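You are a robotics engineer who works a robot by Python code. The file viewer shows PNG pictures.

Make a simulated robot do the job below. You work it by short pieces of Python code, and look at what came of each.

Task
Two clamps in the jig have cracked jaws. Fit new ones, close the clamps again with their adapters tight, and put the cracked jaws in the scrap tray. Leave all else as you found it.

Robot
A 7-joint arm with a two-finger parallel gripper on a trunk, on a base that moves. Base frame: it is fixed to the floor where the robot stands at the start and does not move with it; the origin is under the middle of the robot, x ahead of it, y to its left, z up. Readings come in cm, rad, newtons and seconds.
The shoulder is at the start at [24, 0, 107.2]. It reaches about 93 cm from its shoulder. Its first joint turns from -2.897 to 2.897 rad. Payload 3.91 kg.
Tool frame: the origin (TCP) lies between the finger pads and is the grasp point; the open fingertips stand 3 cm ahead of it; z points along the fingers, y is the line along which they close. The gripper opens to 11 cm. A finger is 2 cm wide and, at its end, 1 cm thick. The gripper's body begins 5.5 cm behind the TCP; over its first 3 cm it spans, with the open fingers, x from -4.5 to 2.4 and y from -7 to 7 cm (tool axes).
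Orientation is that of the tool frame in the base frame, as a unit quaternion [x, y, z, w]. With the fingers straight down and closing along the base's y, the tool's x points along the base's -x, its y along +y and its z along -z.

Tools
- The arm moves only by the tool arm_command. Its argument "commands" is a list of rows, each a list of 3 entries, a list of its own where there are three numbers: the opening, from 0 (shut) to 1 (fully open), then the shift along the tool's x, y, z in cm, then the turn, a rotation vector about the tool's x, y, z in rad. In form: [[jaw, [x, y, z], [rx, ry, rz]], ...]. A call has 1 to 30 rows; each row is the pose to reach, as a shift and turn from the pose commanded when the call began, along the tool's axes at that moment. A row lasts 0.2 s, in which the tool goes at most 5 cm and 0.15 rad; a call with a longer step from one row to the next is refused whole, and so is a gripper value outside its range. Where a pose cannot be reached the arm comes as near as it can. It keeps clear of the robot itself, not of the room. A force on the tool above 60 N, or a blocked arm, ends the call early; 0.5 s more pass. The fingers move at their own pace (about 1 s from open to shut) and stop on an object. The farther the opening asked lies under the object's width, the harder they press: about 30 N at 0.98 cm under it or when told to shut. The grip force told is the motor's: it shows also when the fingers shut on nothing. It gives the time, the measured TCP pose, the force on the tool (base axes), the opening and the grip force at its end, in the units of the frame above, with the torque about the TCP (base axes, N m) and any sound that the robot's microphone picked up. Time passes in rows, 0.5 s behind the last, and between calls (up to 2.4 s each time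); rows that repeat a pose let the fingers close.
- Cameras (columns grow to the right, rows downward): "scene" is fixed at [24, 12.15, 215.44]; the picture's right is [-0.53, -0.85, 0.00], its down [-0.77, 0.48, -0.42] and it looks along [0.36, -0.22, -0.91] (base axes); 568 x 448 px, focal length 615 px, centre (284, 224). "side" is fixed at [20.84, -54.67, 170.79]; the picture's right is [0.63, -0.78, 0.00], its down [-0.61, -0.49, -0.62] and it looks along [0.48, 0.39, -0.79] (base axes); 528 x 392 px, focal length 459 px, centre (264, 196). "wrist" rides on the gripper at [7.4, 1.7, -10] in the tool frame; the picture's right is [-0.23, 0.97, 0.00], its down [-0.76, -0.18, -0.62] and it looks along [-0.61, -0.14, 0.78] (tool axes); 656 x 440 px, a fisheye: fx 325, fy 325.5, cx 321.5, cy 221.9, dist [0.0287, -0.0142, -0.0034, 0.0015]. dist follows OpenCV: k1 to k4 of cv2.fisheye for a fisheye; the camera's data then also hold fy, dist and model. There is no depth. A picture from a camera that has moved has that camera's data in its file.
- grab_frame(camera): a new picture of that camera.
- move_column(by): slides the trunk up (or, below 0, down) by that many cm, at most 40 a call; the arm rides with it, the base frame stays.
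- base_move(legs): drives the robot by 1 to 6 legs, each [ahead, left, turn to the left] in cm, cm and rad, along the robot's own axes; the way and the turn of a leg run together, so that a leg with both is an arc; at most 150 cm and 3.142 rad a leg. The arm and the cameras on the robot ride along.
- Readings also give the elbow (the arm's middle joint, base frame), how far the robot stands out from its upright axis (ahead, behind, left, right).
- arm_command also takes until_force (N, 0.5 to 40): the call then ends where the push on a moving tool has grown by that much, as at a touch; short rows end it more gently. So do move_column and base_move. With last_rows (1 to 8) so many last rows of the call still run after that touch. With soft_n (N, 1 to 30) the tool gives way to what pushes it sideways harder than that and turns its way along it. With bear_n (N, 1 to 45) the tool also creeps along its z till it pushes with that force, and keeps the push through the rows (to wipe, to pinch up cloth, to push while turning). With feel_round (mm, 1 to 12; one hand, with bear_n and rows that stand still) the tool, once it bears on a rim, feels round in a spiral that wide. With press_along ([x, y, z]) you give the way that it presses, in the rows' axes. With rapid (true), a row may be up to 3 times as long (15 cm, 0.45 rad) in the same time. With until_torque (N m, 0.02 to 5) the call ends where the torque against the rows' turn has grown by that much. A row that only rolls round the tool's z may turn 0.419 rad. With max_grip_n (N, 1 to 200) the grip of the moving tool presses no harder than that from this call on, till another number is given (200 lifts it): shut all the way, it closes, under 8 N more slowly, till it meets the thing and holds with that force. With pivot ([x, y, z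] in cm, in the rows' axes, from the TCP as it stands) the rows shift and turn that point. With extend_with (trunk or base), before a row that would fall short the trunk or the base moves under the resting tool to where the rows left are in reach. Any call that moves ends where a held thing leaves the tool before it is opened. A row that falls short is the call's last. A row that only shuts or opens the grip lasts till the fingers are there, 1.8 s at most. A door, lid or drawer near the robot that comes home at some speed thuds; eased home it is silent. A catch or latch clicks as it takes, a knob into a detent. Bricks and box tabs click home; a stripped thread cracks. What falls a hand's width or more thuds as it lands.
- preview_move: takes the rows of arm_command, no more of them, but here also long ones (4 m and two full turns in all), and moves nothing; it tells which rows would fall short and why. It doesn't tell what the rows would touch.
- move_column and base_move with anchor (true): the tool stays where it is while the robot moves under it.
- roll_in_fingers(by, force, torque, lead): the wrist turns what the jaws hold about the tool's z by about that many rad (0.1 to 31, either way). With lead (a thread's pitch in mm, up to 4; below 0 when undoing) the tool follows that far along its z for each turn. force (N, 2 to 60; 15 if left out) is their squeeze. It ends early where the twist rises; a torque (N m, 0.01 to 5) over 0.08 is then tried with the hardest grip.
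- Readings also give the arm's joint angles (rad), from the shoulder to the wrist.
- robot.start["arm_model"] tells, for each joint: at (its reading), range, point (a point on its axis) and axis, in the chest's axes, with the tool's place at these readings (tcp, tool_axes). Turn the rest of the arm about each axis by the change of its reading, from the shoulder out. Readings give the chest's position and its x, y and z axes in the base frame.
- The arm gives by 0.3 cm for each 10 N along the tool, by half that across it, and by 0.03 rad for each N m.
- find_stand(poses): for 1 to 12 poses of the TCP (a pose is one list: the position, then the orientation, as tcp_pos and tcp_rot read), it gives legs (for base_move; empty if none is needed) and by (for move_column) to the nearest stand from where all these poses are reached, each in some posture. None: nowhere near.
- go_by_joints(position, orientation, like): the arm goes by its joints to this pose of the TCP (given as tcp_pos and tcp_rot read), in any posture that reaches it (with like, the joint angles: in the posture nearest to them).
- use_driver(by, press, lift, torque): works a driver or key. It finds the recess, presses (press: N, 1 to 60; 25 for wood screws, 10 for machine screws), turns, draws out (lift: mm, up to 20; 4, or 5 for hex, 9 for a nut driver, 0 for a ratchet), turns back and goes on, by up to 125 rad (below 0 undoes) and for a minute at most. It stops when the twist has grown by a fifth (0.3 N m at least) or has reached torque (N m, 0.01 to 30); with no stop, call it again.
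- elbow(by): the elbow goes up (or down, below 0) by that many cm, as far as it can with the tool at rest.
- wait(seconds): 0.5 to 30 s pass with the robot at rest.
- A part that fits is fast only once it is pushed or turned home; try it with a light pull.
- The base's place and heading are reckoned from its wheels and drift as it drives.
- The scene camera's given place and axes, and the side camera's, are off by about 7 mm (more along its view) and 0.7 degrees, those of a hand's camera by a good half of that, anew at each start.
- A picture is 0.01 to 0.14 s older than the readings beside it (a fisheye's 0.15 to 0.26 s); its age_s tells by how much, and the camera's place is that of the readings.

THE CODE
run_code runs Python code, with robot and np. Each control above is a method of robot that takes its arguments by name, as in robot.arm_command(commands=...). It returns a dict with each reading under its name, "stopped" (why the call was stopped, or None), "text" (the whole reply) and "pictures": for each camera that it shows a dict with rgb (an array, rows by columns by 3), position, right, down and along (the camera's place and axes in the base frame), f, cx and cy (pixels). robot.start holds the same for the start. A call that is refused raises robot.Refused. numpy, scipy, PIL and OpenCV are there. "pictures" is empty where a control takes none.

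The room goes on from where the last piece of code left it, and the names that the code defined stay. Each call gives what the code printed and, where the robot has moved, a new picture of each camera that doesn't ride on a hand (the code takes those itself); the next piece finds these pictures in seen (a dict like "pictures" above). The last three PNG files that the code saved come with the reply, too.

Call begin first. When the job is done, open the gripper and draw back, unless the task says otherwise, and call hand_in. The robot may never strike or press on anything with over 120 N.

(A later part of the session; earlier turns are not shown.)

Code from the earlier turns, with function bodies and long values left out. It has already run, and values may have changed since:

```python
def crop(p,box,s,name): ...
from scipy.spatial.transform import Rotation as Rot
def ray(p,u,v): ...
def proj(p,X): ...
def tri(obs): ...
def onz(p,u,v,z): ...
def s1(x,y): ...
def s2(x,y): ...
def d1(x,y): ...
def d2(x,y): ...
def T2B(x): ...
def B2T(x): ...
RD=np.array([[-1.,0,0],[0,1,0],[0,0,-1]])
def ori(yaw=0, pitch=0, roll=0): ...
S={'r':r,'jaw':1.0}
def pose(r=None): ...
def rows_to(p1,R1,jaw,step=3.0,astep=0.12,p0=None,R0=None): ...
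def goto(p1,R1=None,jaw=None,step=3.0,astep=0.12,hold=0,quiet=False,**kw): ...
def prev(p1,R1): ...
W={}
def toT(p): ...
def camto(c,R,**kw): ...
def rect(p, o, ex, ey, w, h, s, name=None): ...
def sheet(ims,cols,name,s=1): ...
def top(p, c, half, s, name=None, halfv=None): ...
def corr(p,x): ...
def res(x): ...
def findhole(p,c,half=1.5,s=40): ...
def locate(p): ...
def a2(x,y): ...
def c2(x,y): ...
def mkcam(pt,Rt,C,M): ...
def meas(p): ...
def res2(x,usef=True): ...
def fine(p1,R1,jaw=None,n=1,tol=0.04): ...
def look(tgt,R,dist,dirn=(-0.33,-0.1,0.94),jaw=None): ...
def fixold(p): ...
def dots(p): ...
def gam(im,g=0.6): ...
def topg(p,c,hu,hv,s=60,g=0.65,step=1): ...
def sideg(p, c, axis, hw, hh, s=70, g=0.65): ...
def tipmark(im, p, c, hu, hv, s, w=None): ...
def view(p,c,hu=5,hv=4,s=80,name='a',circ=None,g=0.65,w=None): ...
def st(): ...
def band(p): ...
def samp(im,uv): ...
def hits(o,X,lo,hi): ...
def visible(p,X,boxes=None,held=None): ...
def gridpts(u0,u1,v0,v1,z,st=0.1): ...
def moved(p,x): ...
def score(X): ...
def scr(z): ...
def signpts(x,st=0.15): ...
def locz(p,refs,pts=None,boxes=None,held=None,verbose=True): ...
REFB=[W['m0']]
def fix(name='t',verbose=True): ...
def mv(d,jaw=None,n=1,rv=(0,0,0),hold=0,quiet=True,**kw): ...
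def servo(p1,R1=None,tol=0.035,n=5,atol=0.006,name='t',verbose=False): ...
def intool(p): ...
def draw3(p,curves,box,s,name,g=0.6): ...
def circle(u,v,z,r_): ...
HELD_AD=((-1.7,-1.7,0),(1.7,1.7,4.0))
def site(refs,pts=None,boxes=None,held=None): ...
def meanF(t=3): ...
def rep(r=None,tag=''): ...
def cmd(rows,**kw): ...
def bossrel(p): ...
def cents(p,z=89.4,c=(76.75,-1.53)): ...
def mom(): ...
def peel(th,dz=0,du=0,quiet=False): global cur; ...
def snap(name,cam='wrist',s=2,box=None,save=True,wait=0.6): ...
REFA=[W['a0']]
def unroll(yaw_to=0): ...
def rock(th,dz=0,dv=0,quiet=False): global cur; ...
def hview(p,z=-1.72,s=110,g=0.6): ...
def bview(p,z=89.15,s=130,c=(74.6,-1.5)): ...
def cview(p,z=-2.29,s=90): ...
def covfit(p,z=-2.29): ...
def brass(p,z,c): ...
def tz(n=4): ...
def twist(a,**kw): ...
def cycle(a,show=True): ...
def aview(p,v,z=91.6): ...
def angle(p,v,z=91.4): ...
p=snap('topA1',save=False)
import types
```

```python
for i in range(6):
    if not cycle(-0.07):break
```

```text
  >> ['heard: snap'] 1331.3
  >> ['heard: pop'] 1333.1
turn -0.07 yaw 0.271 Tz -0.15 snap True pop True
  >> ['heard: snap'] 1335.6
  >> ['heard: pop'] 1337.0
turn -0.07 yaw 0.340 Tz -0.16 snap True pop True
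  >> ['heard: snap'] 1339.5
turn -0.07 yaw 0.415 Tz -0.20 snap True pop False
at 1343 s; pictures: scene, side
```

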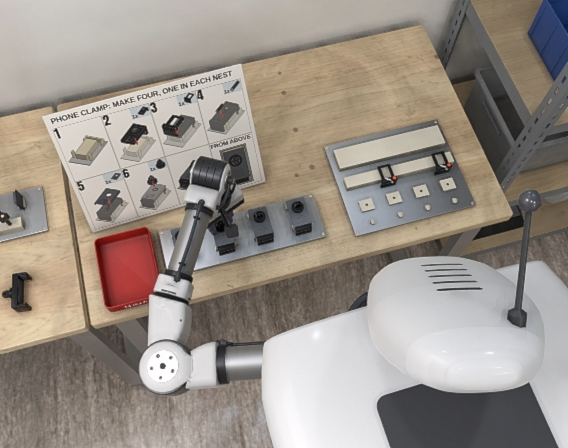

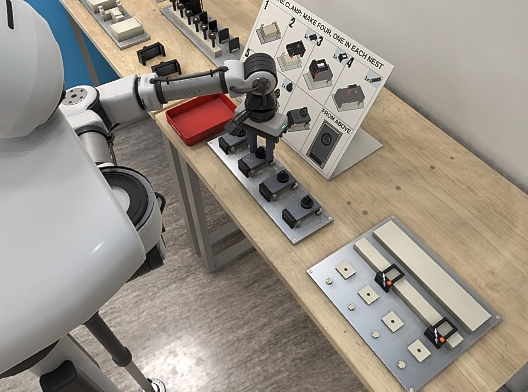

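```python
def rock(a,n):
    out=[]
    for i in range(n):
        for s_ in (-1,1):
            r=cmd([[0.0,[0,0,0],[0,0,s_*a*j/3]] for j in (1,2,3)]);out.append(B2T(r['torque'])[2])
    out=np.array(out).reshape(-1,2);print('undo',out[:,0],'do',out[:,1],'mean |T|',np.abs(out).mean())
def measure(v,name='top'):
    p0,R0=pose()
    mv([0,0,3.4],n=3,jaw=0.4)
    goto([82,v-1.65,95.7],ori(),jaw=0.7,hold=1,quiet=True)
    p=snap(name,save=False);a=angle(p,v,91.3);print('angle',a)
    return p
def back(v,u=76.84,z=92.6,yaw=0):
    goto([u,v,96],ori(),jaw=0.5,quiet=True)
    mv([0,0,-2.2],n=3,jaw=0.33)
    servo([u,v,z+1],name='t',tol=0.05,atol=0.004,n=2)
    mv([0,0,-0.9],n=3)
    servo([u,v,z],name='t',tol=0.04,atol=0.004,n=4)
    if yaw:unroll(yaw)
p=measure(16.36,'topA2')
sheet([aview(p,16.36,91.5),aview(W['topA1'],16.36,91.5)],2,'a')
```

```text
angle (np.float64(-0.373), np.float64(-0.014), np.float64(-0.359))
at 1345 s; pictures: scene, side, a.png
```

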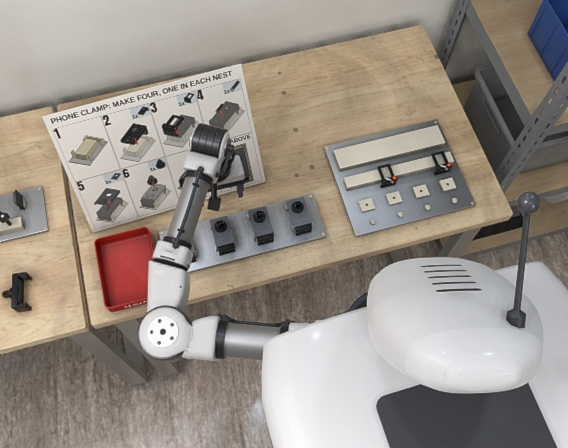

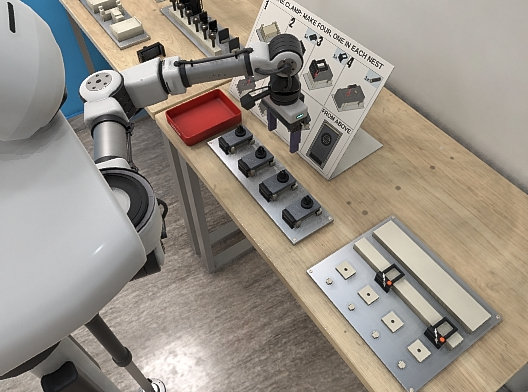

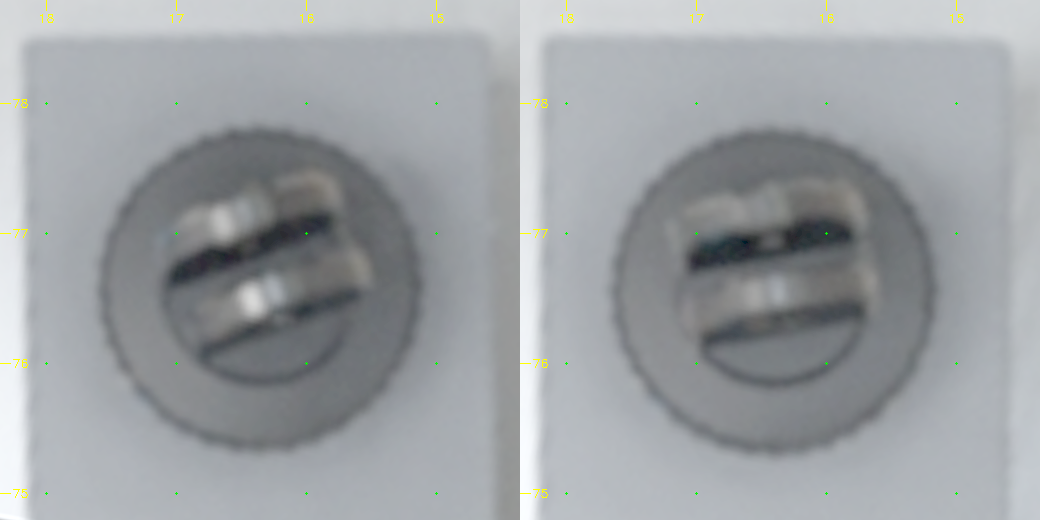

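```python
back(16.37,yaw=0.35)
cmd([[0.0,[0,0,0],[0,0,0]]]*2,max_grip_n=200);rep()
rock(0.09,5)
log=[]
for i in range(12):
    r=cmd([[0.0,[0,0,0],[0,0,-0.05*j]] for j in (1,2)]);log.append((Rot.from_matrix(pose()[1]@RD.T).as_rotvec()[2],B2T(r['torque'])[2]))
for i in range(12):
    r=cmd([[0.0,[0,0,0],[0,0,0.05*j]] for j in (1,2)]);log.append((Rot.from_matrix(pose()[1]@RD.T).as_rotvec()[2],B2T(r['torque'])[2]))
print(np.round(np.array(log).T,2));rep()
```

```text
servo 1 [76.846 16.409 93.551] [-0.001  0.003 -0.004] cc 0.98
servo 4 [76.837 16.321 92.615] [-0.003  0.003 -0.004] cc 0.96
 p [76.77 16.38 92.58] rv [-0.003  0.006  0.358] Fm [-0.4  0.6  0. ] T [0.01 0.02 0.03] w 2.65 gf 30.0  
undo [-0.14 -0.17 -0.18 -0.17 -0.21] do [0.2  0.18 0.21 0.2  0.22] mean |T| 0.188
[[ 0.45  0.55  0.65  0.74  0.85  0.95  1.05  1.15  1.25  1.35  1.45  1.55
   1.45  1.35  1.26  1.15  1.05  0.96  0.86  0.76  0.66  0.56  0.46  0.36]
 [-0.15 -0.14 -0.15 -0.16 -0.12 -0.09 -0.1  -0.06 -0.05 -0.02 -0.05 -0.02
   0.01  0.02  0.03  0.05  0.05  0.13  0.14  0.17  0.12  0.18  0.2   0.21]]
 p [76.81 16.31 92.7 ] rv [0.001 0.008 0.356] F [-0.6  0.1 -0.3] T [0.03 0.01 0.21] w 2.65 gf 30.5
at 1382 s; pictures: scene, side
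```

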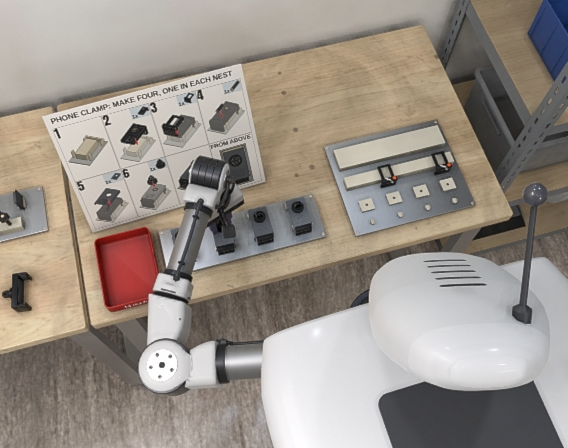

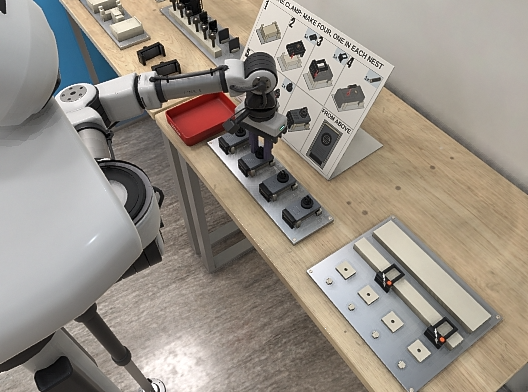

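```python
cmd([[0.31,[0,0,0],[0,0,0]]]*2);rep()
S['r']=robot.wait(seconds=1.5);rep()
for i in range(4):
    if cycle(0.04):break
```

```text
p [76.81 16.31 92.7 ] rv [0.001 0.008 0.356] Fm [-0.   0.   0.2] T [0.02 0.02 0.  ] w 3.48 gf 0.0  
 p [76.81 16.31 92.7 ] rv [0.001 0.008 0.356] Fm [0.1 0.  0.1] T [ 0.02 -0.03 -0.01] w 3.48 gf 0.1  
turn 0.04 yaw 0.308 Tz 0.16 snap False pop False
turn 0.04 yaw 0.271 Tz 0.19 snap False pop False
  >> ['heard: pop'] 1395.1
turn 0.04 yaw 0.234 Tz 0.16 snap False pop True
at 1397 s; pictures: scene, side
```

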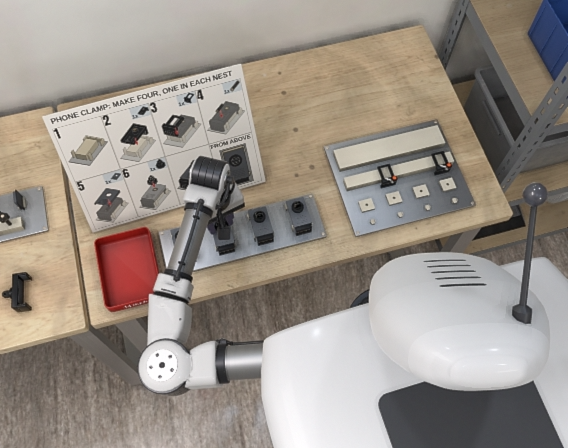

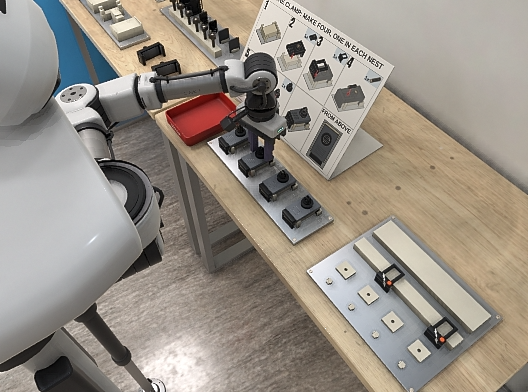

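```python
cmd([[0.31,[0,0.06*i,0],[0,0,0]] for i in range(1,11)],until_force=2);rep()
S['r']=robot.wait(seconds=1.5);rep()
print('away');
q=fix('t');d=np.array([76.84,16.37,92.6])-q['tool'][0];mv(d,n=3,hold=1);rep()
S['r']=robot.wait(seconds=1.5);rep()
print('light grip')
cmd([[0.0,[0,0,0],[0,0,0]]]*3,max_grip_n=2);rep()
S['r']=robot.wait(seconds=1.5);rep()
for j in (0.243,0.25,0.26,0.28,0.31):
    cmd([[j,[0,0,0],[0,0,0]]]*3);rep()
```

```text
>> ['heard: snap'] 1399.2
 p [76.77 16.77 92.55] rv [-0.001  0.004  0.234] F [ 0.3 -1.4 -0.3] T [-0.04  0.02  0.  ] w 3.44 gf 0.1 STOP stopped in row 10: the force on the tool changed by as much  ['heard: snap']
 p [76.77 16.77 92.55] rv [0.002 0.002 0.234] Fm [-0.1 -0.7  0.1] T [-0.04 -0.03 -0.03] w 3.45 gf 0.6  
away
loc [76.882 16.919 92.459] [-0.011  0.012  0.233] d [ 0.115  0.161 -0.099] n 25000 cc 0.95
  >> ['heard: pop'] 1402.2
 p [76.67 16.22 92.76] rv [0.002 0.002 0.237] F [-0.  -0.2 -0.1] T [-0.   -0.02 -0.01] w 3.43 gf 0.0  ['heard: pop']
 p [76.66 16.24 92.75] rv [-0.     0.002  0.234] Fm [-0.   0.  -0.3] T [-0.03  0.01 -0.03] w 3.43 gf 0.1  
light grip
 p [76.7  16.22 92.8 ] rv [0.003 0.005 0.228] Fm [-0.4  0.6  0.1] T [0.02 0.03 0.01] w 2.75 gf 3.2  
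 p [76.7  16.22 92.8 ] rv [0.003 0.005 0.228] Fm [-1.3  0.7  0.4] T [-0.01  0.05 -0.02] w 2.76 gf 3.6  
 p [76.7  16.22 92.8 ] rv [0.003 0.005 0.228] Fm [-1.4  0.8 -0.1] T [ 0.02  0.03 -0.02] w 2.76 gf 3.7  
 p [76.71 16.22 92.81] rv [-0.003  0.01   0.23 ] Fm [-0.2  0.2  0.1] T [-0.01 -0.01  0.  ] w 3.92 gf 1.3  
 p [76.7  16.25 92.76] rv [-0.005  0.007  0.232] Fm [-0.2  0.4  0. ] T [ 0.03 -0.   -0.01] w 2.82 gf 0.2  
 p [76.71 16.23 92.77] rv [-0.005  0.007  0.232] Fm [-0.1  0.4  0.2] T [ 0.01  0.01 -0.03] w 3.09 gf 0.1  
 p [76.71 16.23 92.77] rv [-0.005  0.007  0.232] Fm [0. 0. 0.] T [ 0.   -0.01 -0.02] w 3.39 gf 0.2
at 1414 s; pictures: scene, side
```

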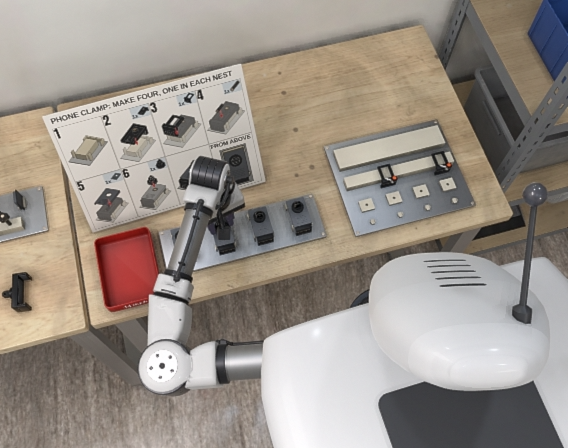

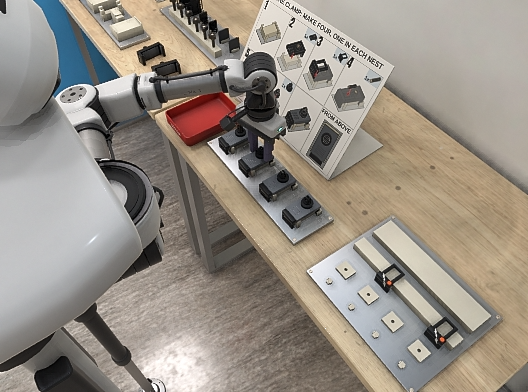

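```python
unroll(0)
q=servo([76.84,16.37,92.62],name='t',tol=0.04,atol=0.004,n=4)
unroll(0.24)
for i in range(6):
    if not cycle(-0.05):break
p=measure(16.36,'topA3')
```

```text
servo 4 [76.795 16.412 92.694] [ 0.    -0.001 -0.001] cc 0.96
  >> ['heard: snap'] 1420.6
turn -0.05 yaw 0.294 Tz -0.19 snap True pop False
angle (np.float64(-0.364), np.float64(-0.017), np.float64(-0.346))
at 1427 s; pictures: scene, side
```

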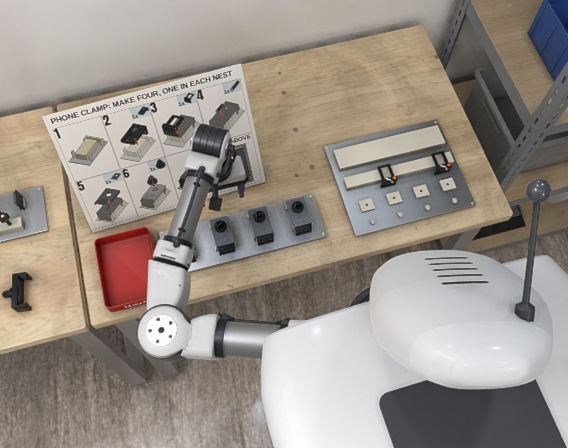

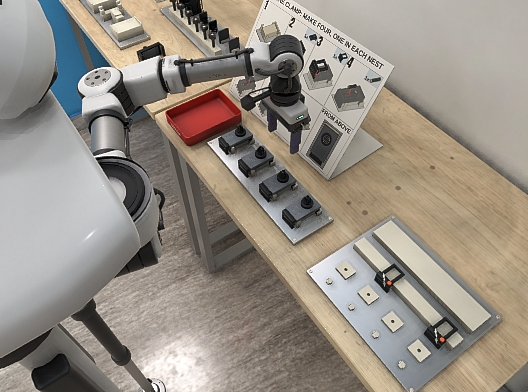

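```python
goto([76.8,7.38,96],ori(),jaw=0.5,quiet=True)
mv([0,0,-1.8],n=3,jaw=0.33)
site(REFA+REFB)
q=servo([76.8,7.38,94.0],name='g0',tol=0.05,atol=0.004,n=3)
mv([0,0,-1.1],n=3)
q=servo([76.8,7.38,92.75],name='g1',tol=0.04,atol=0.004,n=4)
a=draw3(q,[circle(76.8,7.38,89.36,1.35),circle(76.8,7.38,90.06,1.35)],(270,130,370,230),7,None)
b=draw3(W['sA6'],[circle(76.85,16.36,89.31,1.35),circle(76.85,16.36,90.01,1.35)],(270,130,370,230),7,None)
sheet([a,b],2,'a');rep()
```

```text
servo 3 [76.822  7.398 93.952] [ 0.002 -0.001  0.004] cc 0.80
servo 3 [76.826  7.419 92.765] [0.002 0.004 0.003] cc 0.79
 p [76.81  7.26 92.83] rv [0.011 0.008 0.005] Fm [ 0.1 -0.4  0. ] T [-0.01  0.01  0.  ] w 3.63 gf 0.1
at 1437 s; pictures: scene, side, a.png
```

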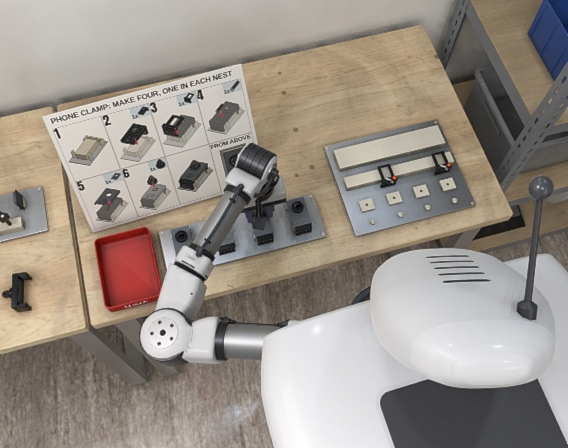

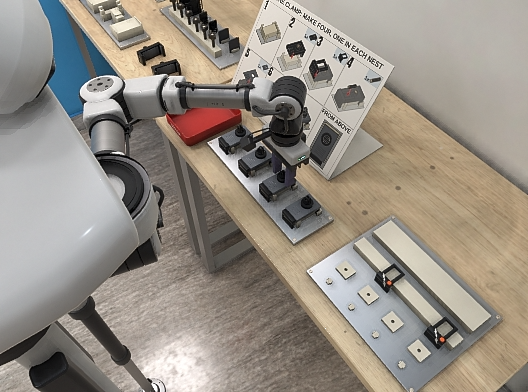

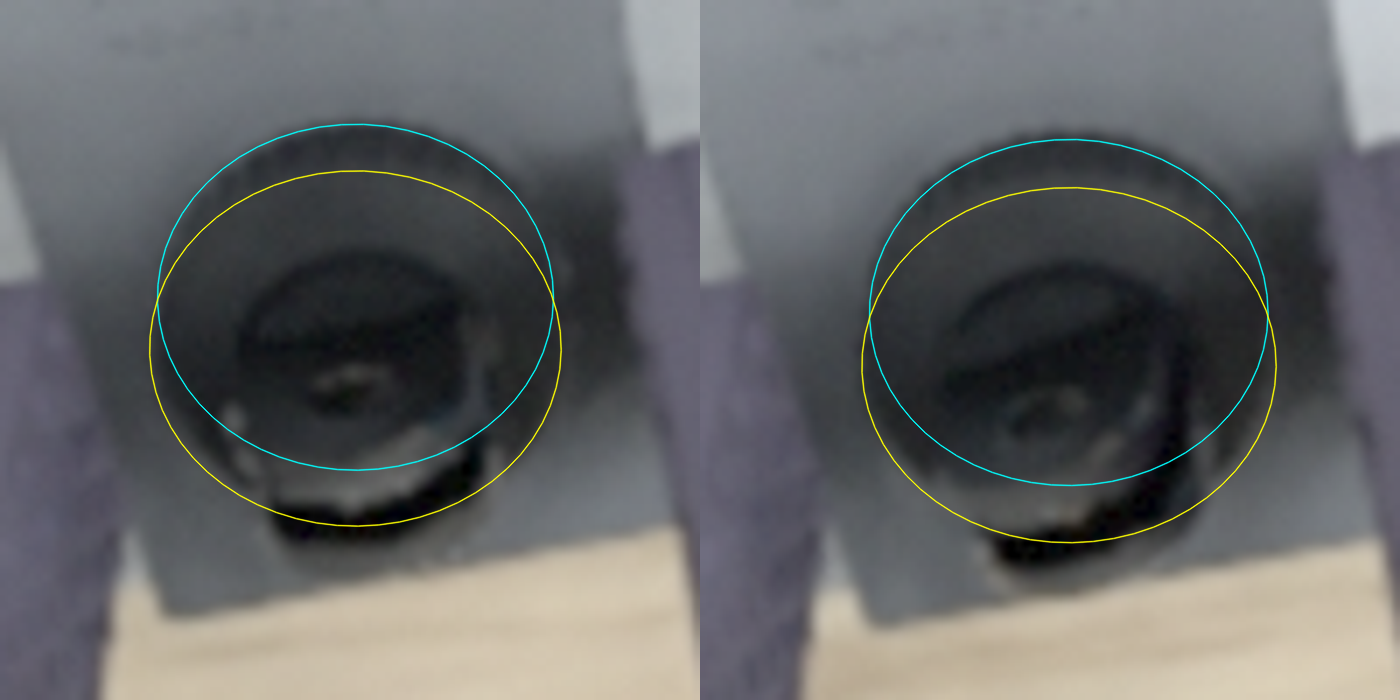

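```python
mv([-0.02,-0.03,-0.08],n=1,hold=1,rv=[-0.004,-0.003,0])
cmd([[0.0,[0,0,0],[0,0,0]]]*2,max_grip_n=200);rep()
S['r']=robot.wait(seconds=1.5);rep()
```

```text
p [76.79  7.32 92.67] rv [ 0.006 -0.001  0.003] Fm [0.3 0.6 0.3] T [ 0.03 -0.04 -0.01] w 2.64 gf 30.2  
 p [76.8   7.31 92.67] rv [ 0.006 -0.001  0.003] Fm [0.1 0.8 0.4] T [-0.01 -0.01  0.03] w 2.64 gf 30.7
at 1440 s; pictures: scene, side
```

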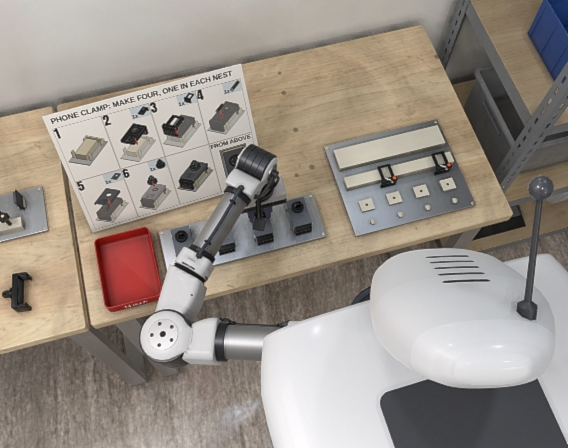

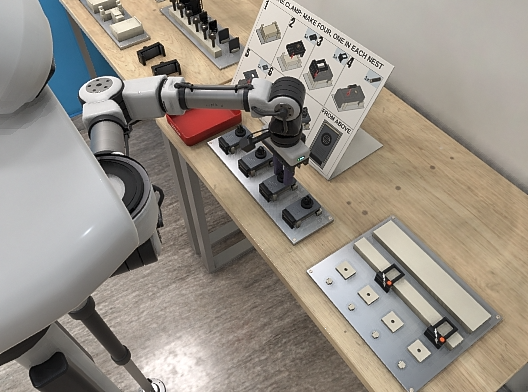

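```python
for a in (0.07,-0.08,0.08,-0.08):
    r=cmd([[0.0,[0,0,0],[0,0,a*j/2]] for j in (1,2)]);rep()
```

```text
p [76.8   7.32 92.67] rv [ 0.01   0.001 -0.055] F [-0.5 -0.4 -0.6] T [ 0.03 -0.03  0.21] w 2.64 gf 29.5  
 p [76.83  7.36 92.67] rv [0.005 0.005 0.016] F [-1.2  2.2  2.2] T [ 0.09  0.06 -0.13] w 2.65 gf 30.4  
 p [76.84  7.33 92.68] rv [ 0.005  0.005 -0.053] F [-1.  -1.1 -0.1] T [-0.01 -0.    0.2 ] w 2.64 gf 30.4  
 p [76.83  7.35 92.68] rv [0.007 0.007 0.007] F [ 0.1  1.8 -0.1] T [ 0.06 -0.   -0.18] w 2.65 gf 29.5
at 1443 s; pictures: scene, side
```

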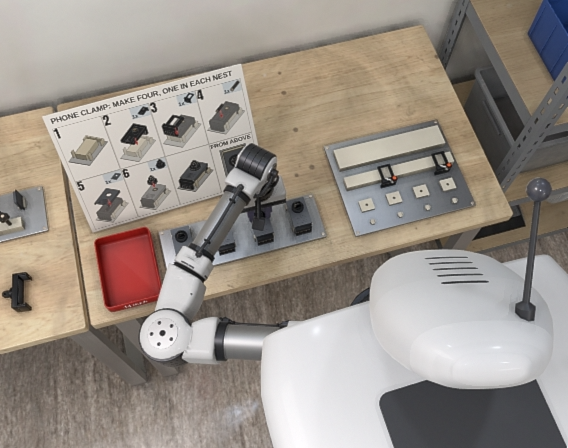

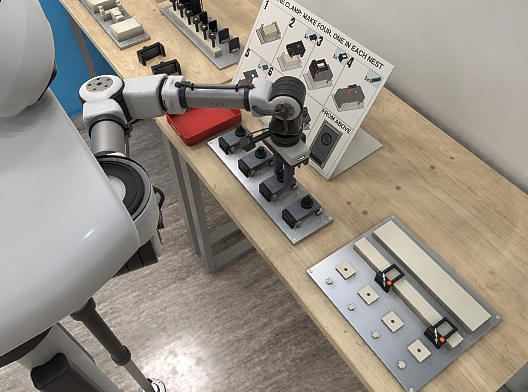

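```python
cmd([[0.0,[0,0,0],[0,0,0.015]]]*2);rep()
cmd([[0.33,[0,0,0],[0,0,0]]]*2);rep()
S['r']=robot.wait(seconds=1.5);rep()
p=measure(7.38,'topG');print(angle(p,7.38),angle(W['top3'],7.38))
sheet([aview(p,7.38),aview(W['top3'],7.38)],2,'a')
```

```text
p [76.82  7.29 92.69] rv [ 0.012  0.004 -0.003] F [ 0.4  2.5 -1. ] T [ 0.09 -0.07 -0.05] w 2.65 gf 30.0  
 p [76.83  7.3  92.69] rv [ 0.001  0.004 -0.001] Fm [0.3 0.7 0.2] T [0.01 0.02 0.  ] w 3.64 gf 0.1  
 p [76.83  7.31 92.69] rv [ 0.001  0.004 -0.001] Fm [ 0.2 -0.2  0.1] T [ 0.02 -0.   -0.05] w 3.64 gf 0.1  
angle (np.float64(-0.002), np.float64(-0.004), np.float64(0.002))
(np.float64(-0.002), np.float64(-0.004), np.float64(0.002)) (np.float64(-0.005), np.float64(-0.002), np.float64(-0.003))
at 1449 s; pictures: scene, side, a.png
```

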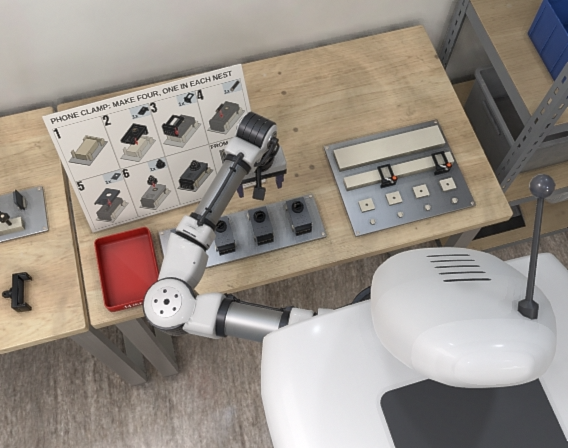

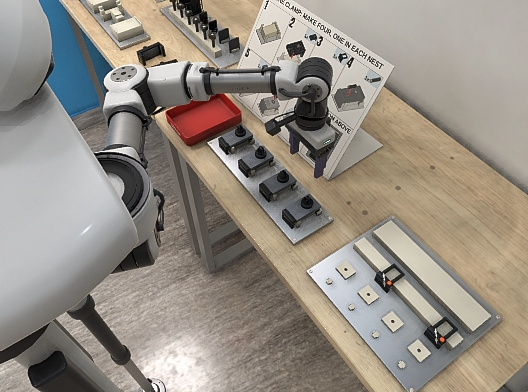

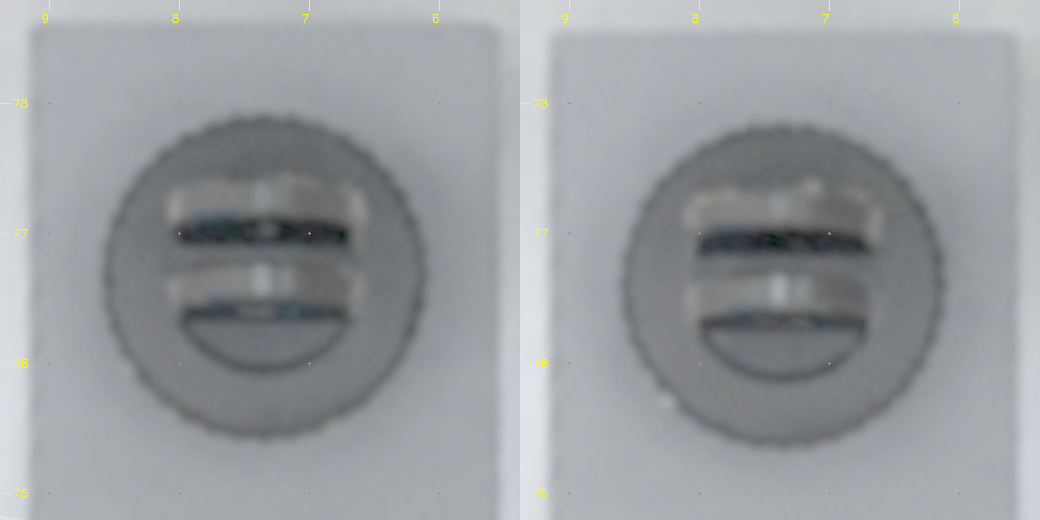

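```python
site(REFA+[W['A_closed']],held=HELD_AD)
goto([80,7,97],ori(),jaw=0.6,quiet=True)
goto([76.84,16.37,97],ori(),jaw=0.5,quiet=True)
back(16.37,z=92.62,yaw=0.33)
for i in range(8):
    if cycle(0.025):break
p=measure(16.36,'topA4')
```

```text
servo 2 [76.876 16.418 93.64 ] [-0.003 -0.002 -0.004] cc 0.98
servo 4 [76.86  16.31  92.614] [ 0.004 -0.004 -0.004] cc 0.96
turn 0.03 yaw 0.304 Tz 0.20 snap False pop False
turn 0.03 yaw 0.284 Tz 0.12 snap False pop False
turn 0.03 yaw 0.257 Tz 0.05 snap False pop False
turn 0.03 yaw 0.232 Tz 0.15 snap False pop False
turn 0.03 yaw 0.204 Tz 0.05 snap False pop False
turn 0.03 yaw 0.182 Tz 0.09 snap False pop False
  >> ['heard: pop'] 1489.2
turn 0.03 yaw 0.162 Tz 0.18 snap False pop True
angle (np.float64(-0.311), np.float64(0.002), np.float64(-0.313))
at 1493 s; pictures: scene, side
```

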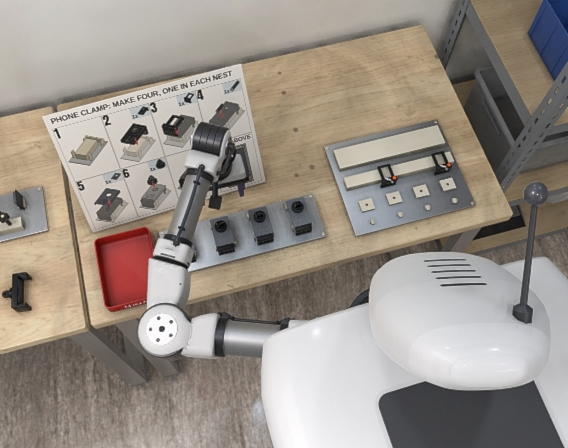

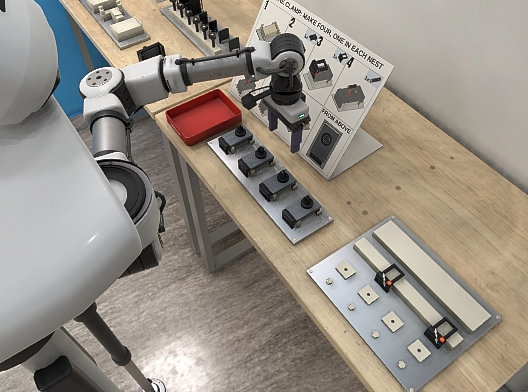

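```python
back(16.37,z=92.62,yaw=0.0)
for i in range(10):
    if not cycle(-0.025):break
S['r']=robot.wait(seconds=5);rep()
p=measure(16.36,'topA5');rep()
```

```text
servo 2 [76.904 16.397 93.59 ] [-0.003 -0.001  0.004] cc 0.97
servo 3 [76.815 16.395 92.662] [ 0.004 -0.003  0.003] cc 0.96
  >> ['heard: snap'] 1503.8
  >> ['heard: pop'] 1505.3
turn -0.03 yaw 0.026 Tz -0.08 snap True pop True
  >> ['heard: snap'] 1507.8
turn -0.03 yaw 0.050 Tz -0.20 snap True pop False
 p [76.68 16.28 92.72] rv [0.012 0.002 0.05 ] Fm [ 0.1 -0.1  0. ] T [-0.04 -0.   -0.01] w 3.42 gf 0.0  
angle (np.float64(-0.291), np.float64(-0.015), np.float64(-0.276))
 p [82.1  14.85 95.61] rv [ 0.001 -0.006  0.001] Fm [ 0.5 -0.2  0.1] T [-0.01  0.04  0.  ] w 7.7 gf 0.3
at 1518 s; pictures: scene, side
```

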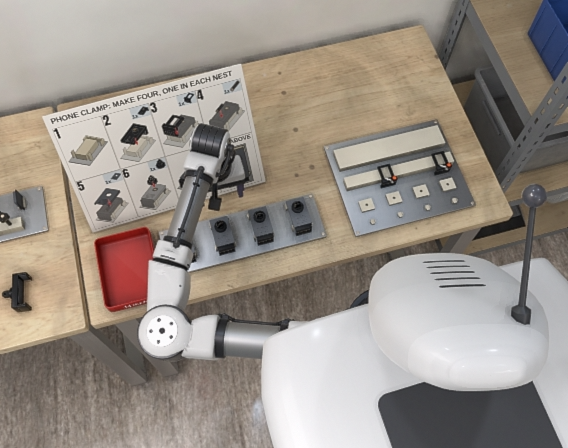

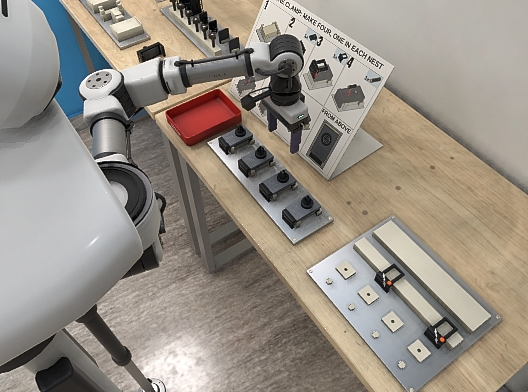

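```python
site(REFB+[W['B_closed']],held=HELD_AD)
goto([80,14,97.5],ori(),jaw=0.6,quiet=True)
goto([76.82,-1.55,97.5],ori(),jaw=0.5,quiet=True)
back(-1.55,u=76.8,z=92.72,yaw=0.1)
for i in range(8):
    if cycle(0.03):break
else:
    print('no pop yet')
```

```text
servo 2 [76.828 -1.578 93.734] [-0.     0.003 -0.005] cc 0.97
servo 4 [76.851 -1.461 92.691] [-0.001  0.003 -0.005] cc 0.96
turn 0.03 yaw 0.078 Tz 0.13 snap False pop False
turn 0.03 yaw 0.046 Tz 0.19 snap False pop False
turn 0.03 yaw 0.014 Tz 0.13 snap False pop False
  >> ['heard: pop'] 1546.9
turn 0.03 yaw -0.015 Tz 0.08 snap False pop True
at 1548 s; pictures: scene, side
```

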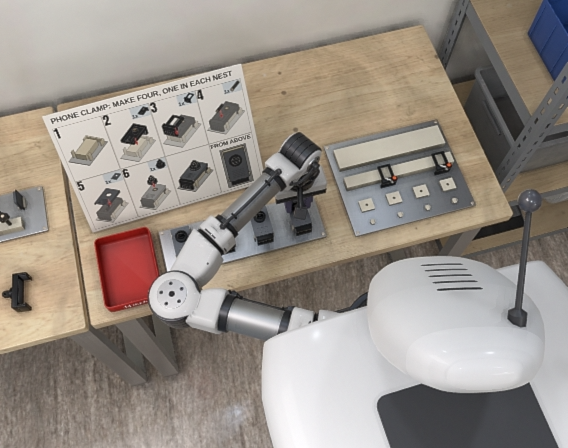

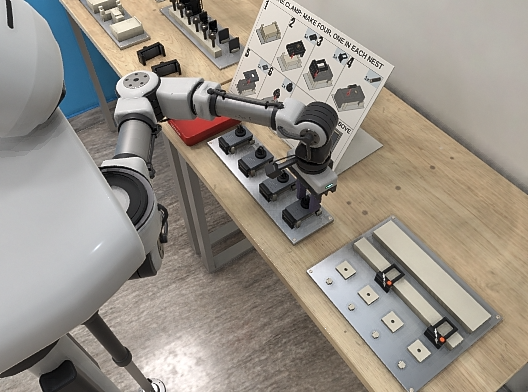

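```python
for i in range(10):
    if not cycle(-0.025):break
S['r']=robot.wait(seconds=5);rep()
mv([0,0,3.4],n=3,jaw=0.4)
goto([82,-1.55-1.65,95.7],ori(),jaw=0.7,hold=1,quiet=True)
p=snap('topB4',save=False);print(angle(p,-1.55));rep()
ims=[]
goto([80,-3.2,97],ori(),jaw=0.7,quiet=True)
for v in (-1.55,7.38,16.36,25.33):
    goto([77.0,v-1.7,97],ori(),jaw=0.7,hold=1,quiet=True)
    p=snap('jw%d'%round(v),save=False)
    ims.append(view(p,[72.6,v,89.3],hu=2.6,hv=2.6,s=95,name=None,g=0.45))
sheet(ims[::-1],4,'a',0.9);rep()
```

```text
>> ['heard: snap'] 1550.0
  >> ['heard: pop'] 1551.6
turn -0.03 yaw 0.010 Tz -0.12 snap True pop True
  >> ['heard: snap'] 1554.1
turn -0.03 yaw 0.032 Tz -0.17 snap True pop False
 p [77.01 -1.67 92.54] rv [-0.003  0.008  0.032] Fm [-0.  0. -0.] T [-0.02 -0.03 -0.04] w 3.44 gf 0.1  
(np.float64(0.009), np.float64(-0.022), np.float64(0.031))
 p [81.73 -3.36 95.76] rv [ 0.003 -0.006  0.001] Fm [ 0.2  0.1 -0.2] T [ 0.03 -0.02  0.01] w 7.74 gf 0.0  
 p [77.17 23.74 96.88] rv [ 0.002  0.002 -0.001] Fm [ 0.3 -0.1 -0. ] T [ 0.03 -0.   -0.03] w 7.74 gf 0.0
at 1572 s; pictures: scene, side, a.png
```

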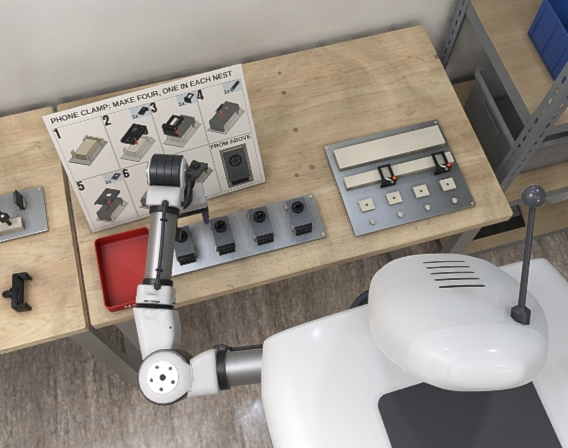

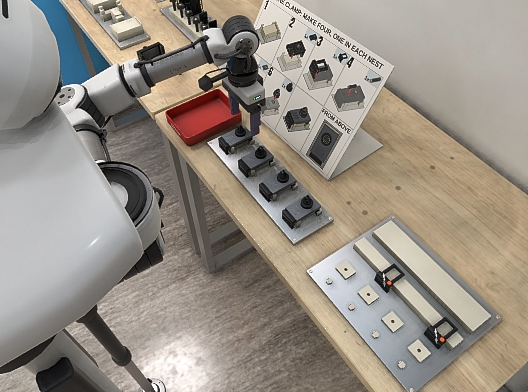

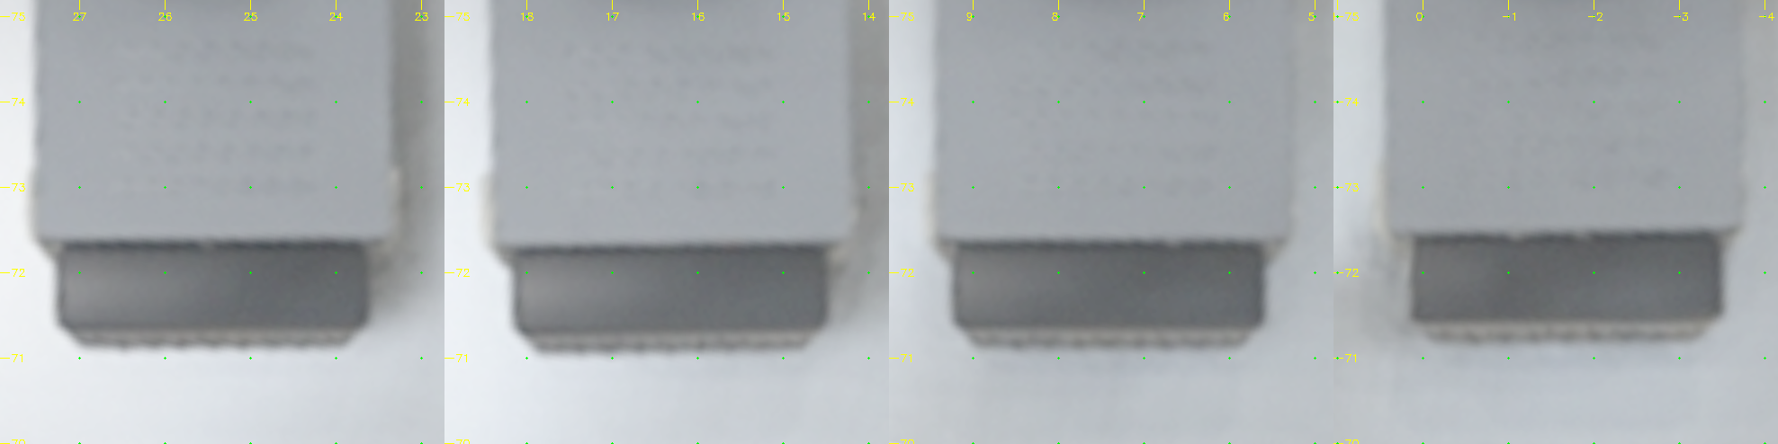

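```python
goto([77,23.7,100],ori(),jaw=0.7,quiet=True)
print(prev([74,37,100],ori()))
goto([74,36,100],ori(),jaw=0.7,hold=1)
p1=snap('tray1',save=False);print(S['r']['joint angles'],S['r']['elbow'])
goto([78,39,100],ori(),jaw=0.7,hold=1)
p2=snap('tray2',save=False);print(S['r']['joint angles'],S['r']['elbow'])
crop(p1,(0,0,656,440),1.6,'b.png')
sheet([view(p1,[74,38,85.6],hu=11,hv=9,s=34,name=None),view(p2,[74,38,85.6],hu=11,hv=9,s=34,name=None)],2,'a')
```

```text
every row is in reach
 p [ 73.74  35.98 100.08] rv [-0.     0.002 -0.001] F [ 0.4  0.1 -0.2] T [-0.01 -0.    0.03] w 7.74 gf 0.0  
[-1.607, 1.478, 1.276, 1.635, -1.494, -1.873, 0.017] [47.04, 18.82, 110.2]
 p [ 78.07  38.96 100.03] rv [-0.003 -0.005  0.005] F [ 0.3 -0.1  0.2] T [0.01 0.02 0.02] w 7.74 gf 0.3  
[-1.485, 1.499, 1.278, 1.415, -1.454, -1.843, 0.108] [51.33, 17.15, 111.15]
at 1576 s; pictures: scene, side, b.png, a.png
```

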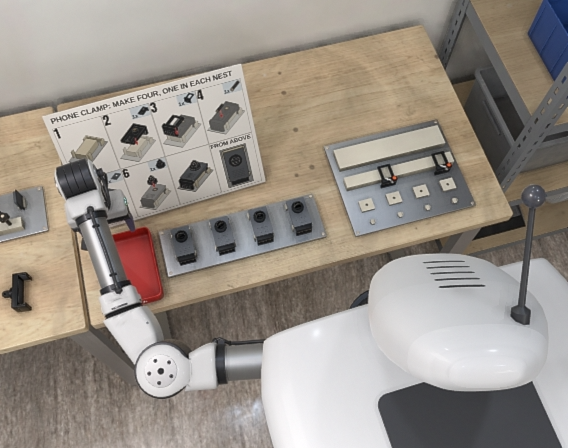

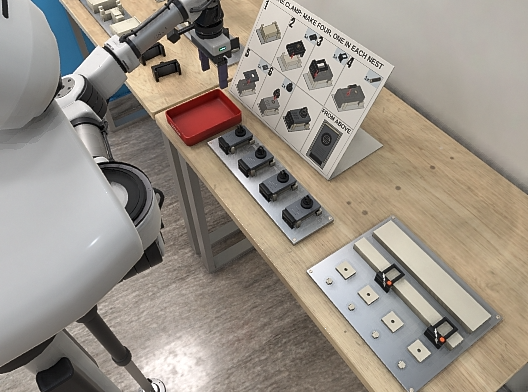

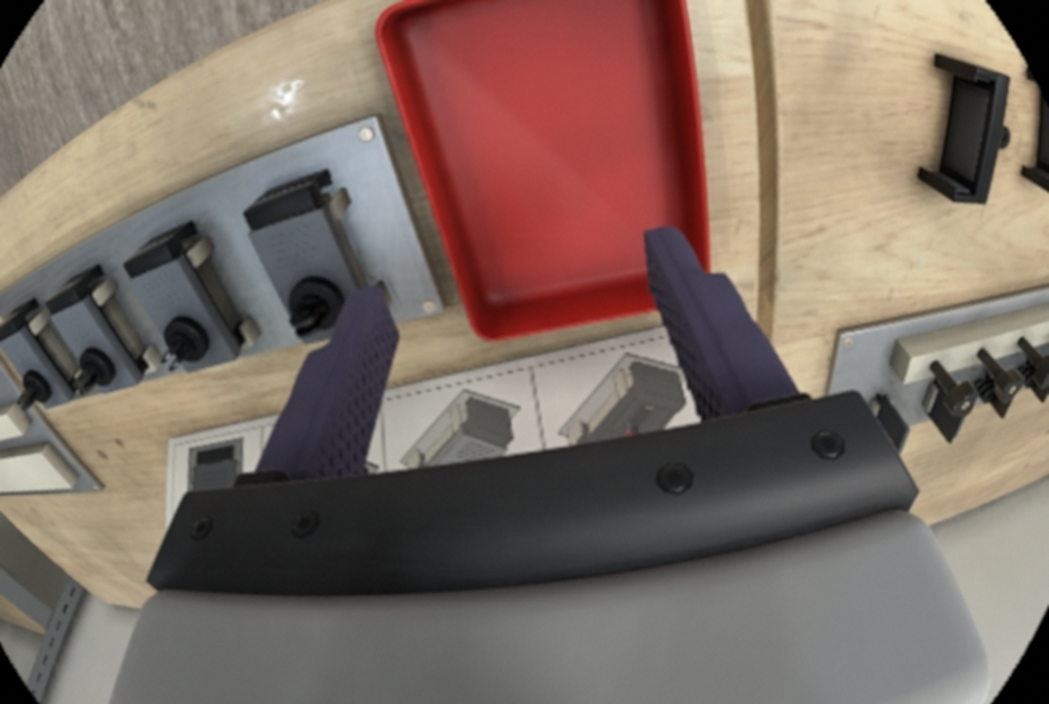

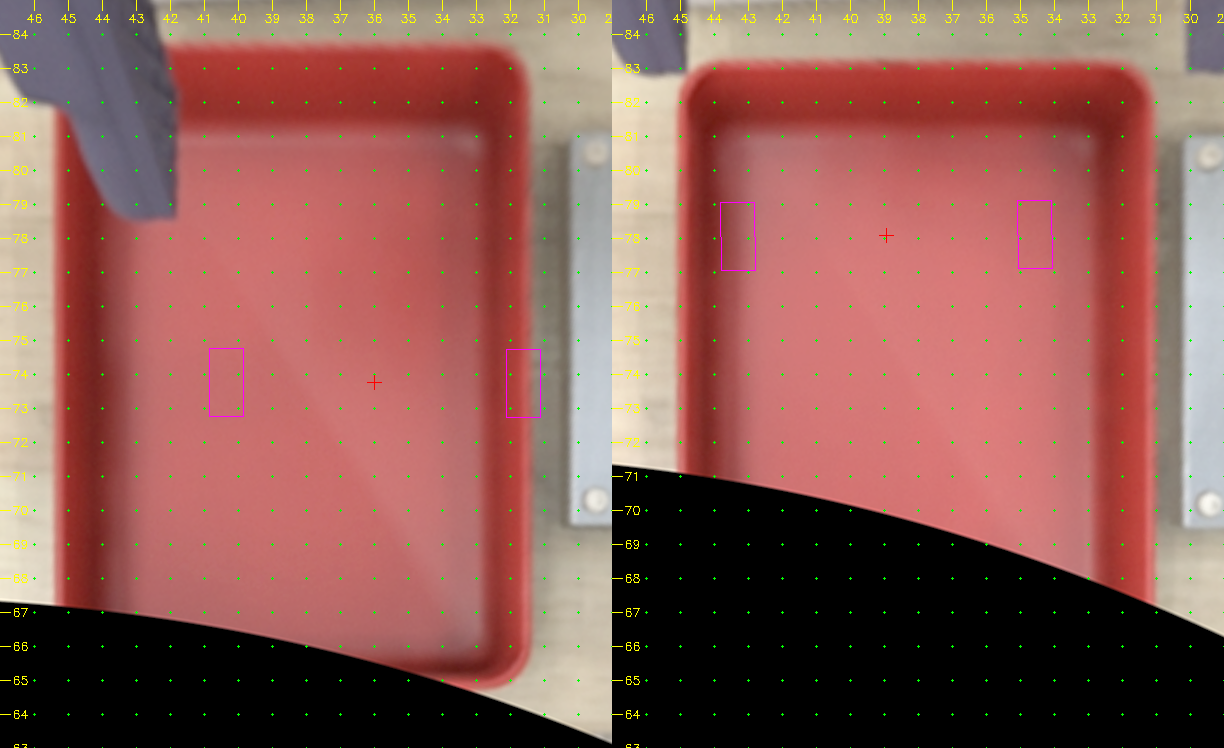

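```python
goto([77.88,-24.7,100],ori(),jaw=0.5,quiet=True)
goto([77.88,-24.7,95],ori(),jaw=0.47,hold=1)
p=snap('oj0',save=False)
crop(p,(0,0,656,440),1.6,'b.png')
sheet([view(p,[79,-24.7,89.0],hu=4.5,hv=3.5,s=80,name=None),view(W['oldB_open'],[79,-24.7,89.0],hu=4.5,hv=3.5,s=80,name=None)],2,'a')
print(W['oldB_put']['tool'][0],W['oldB_open']['tool'][0],W['oldA_put']['tool'][0])
```

```text
p [ 77.78 -24.49  94.84] rv [-0.003  0.006 -0.007] F [0.6 0.7 0.3] T [ 0.03  0.03 -0.02] w 5.13 gf 0.0  
[ 77.888 -24.682  90.489] [ 77.888 -24.636  90.536] [ 77.894 -38.317  90.298]
at 1583 s; pictures: scene, side, b.png, a.png
```

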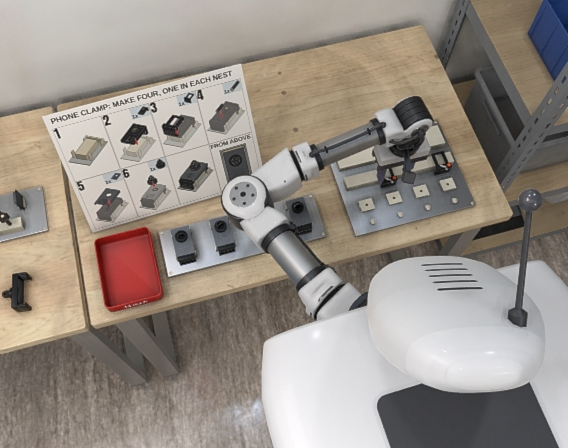

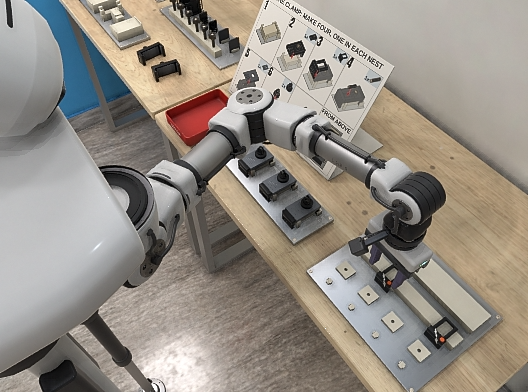

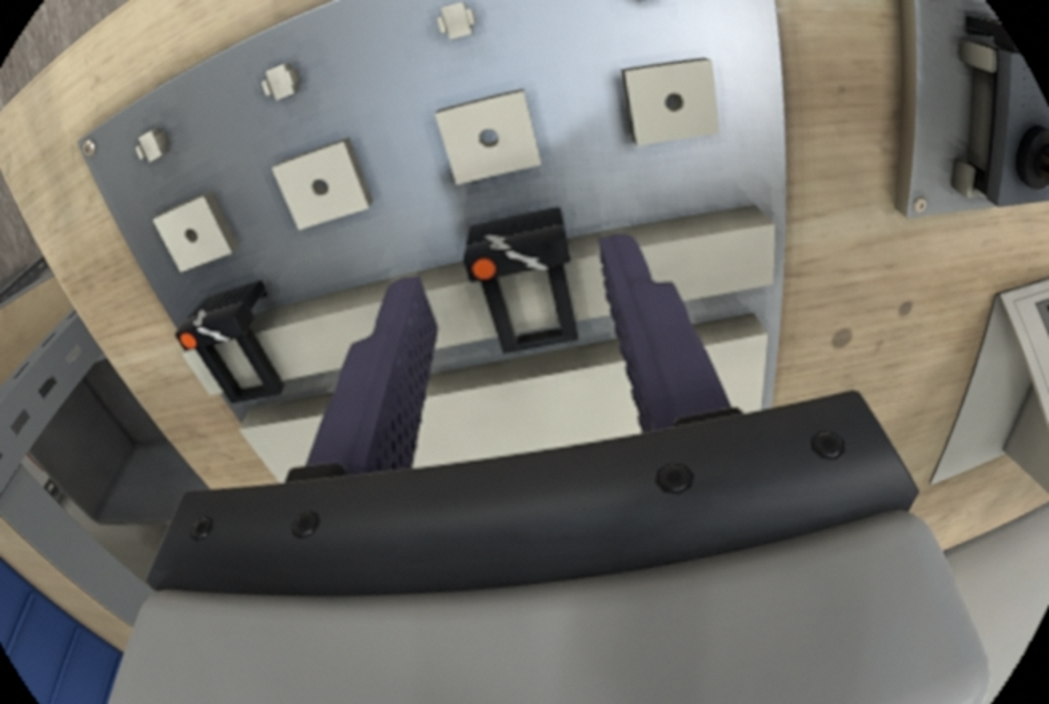

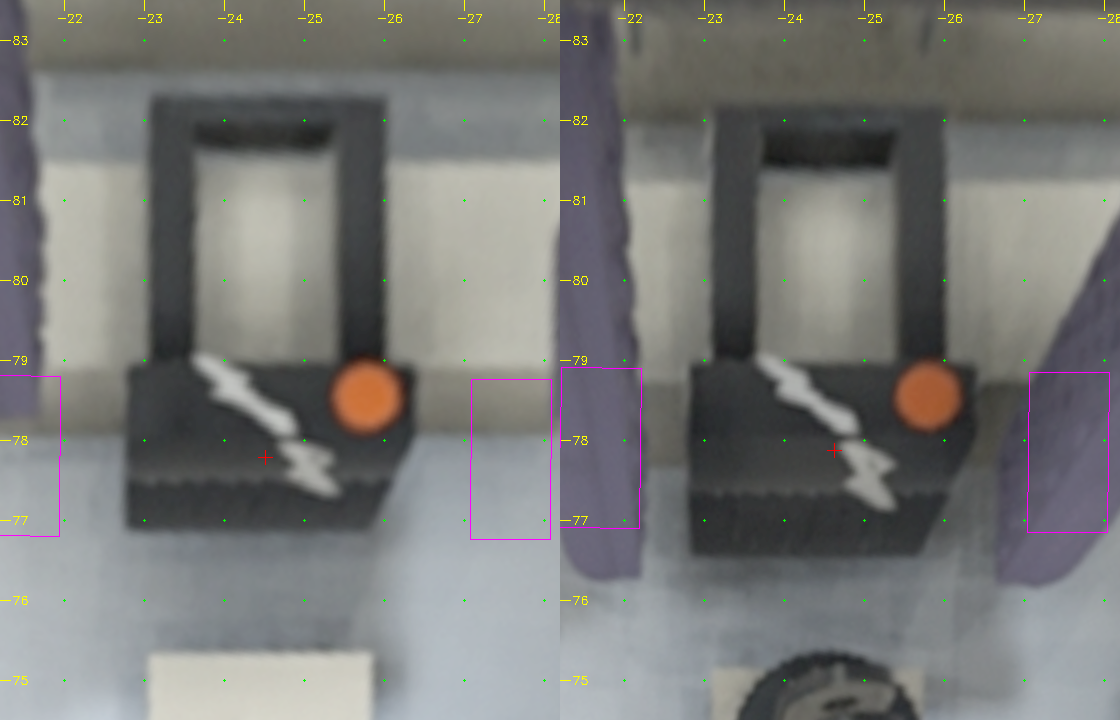

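```python
mv([0.05,-0.1,-2.6],n=4,rv=[0,-0.004,0.005])
fine([77.85,-24.62,92.2],ori())
mv([0,0,-1.7],n=6,until_force=6,quiet=False)
p=snap('oj1',save=False);print(p['tool'][0])
sheet([hview(p),hview(W['oldB_open']),hview(W['oldB_hand'])],3,'a',0.9)
```

```text
p [ 77.81 -24.59  90.49] rv [-0.001 -0.004  0.001] F [-0.6 -0.4 -0.4] T [-0.01  0.01 -0.01] w 5.13 gf 0.1  
[ 77.858 -24.549  90.524]
at 1587 s; pictures: scene, side, a.png
```

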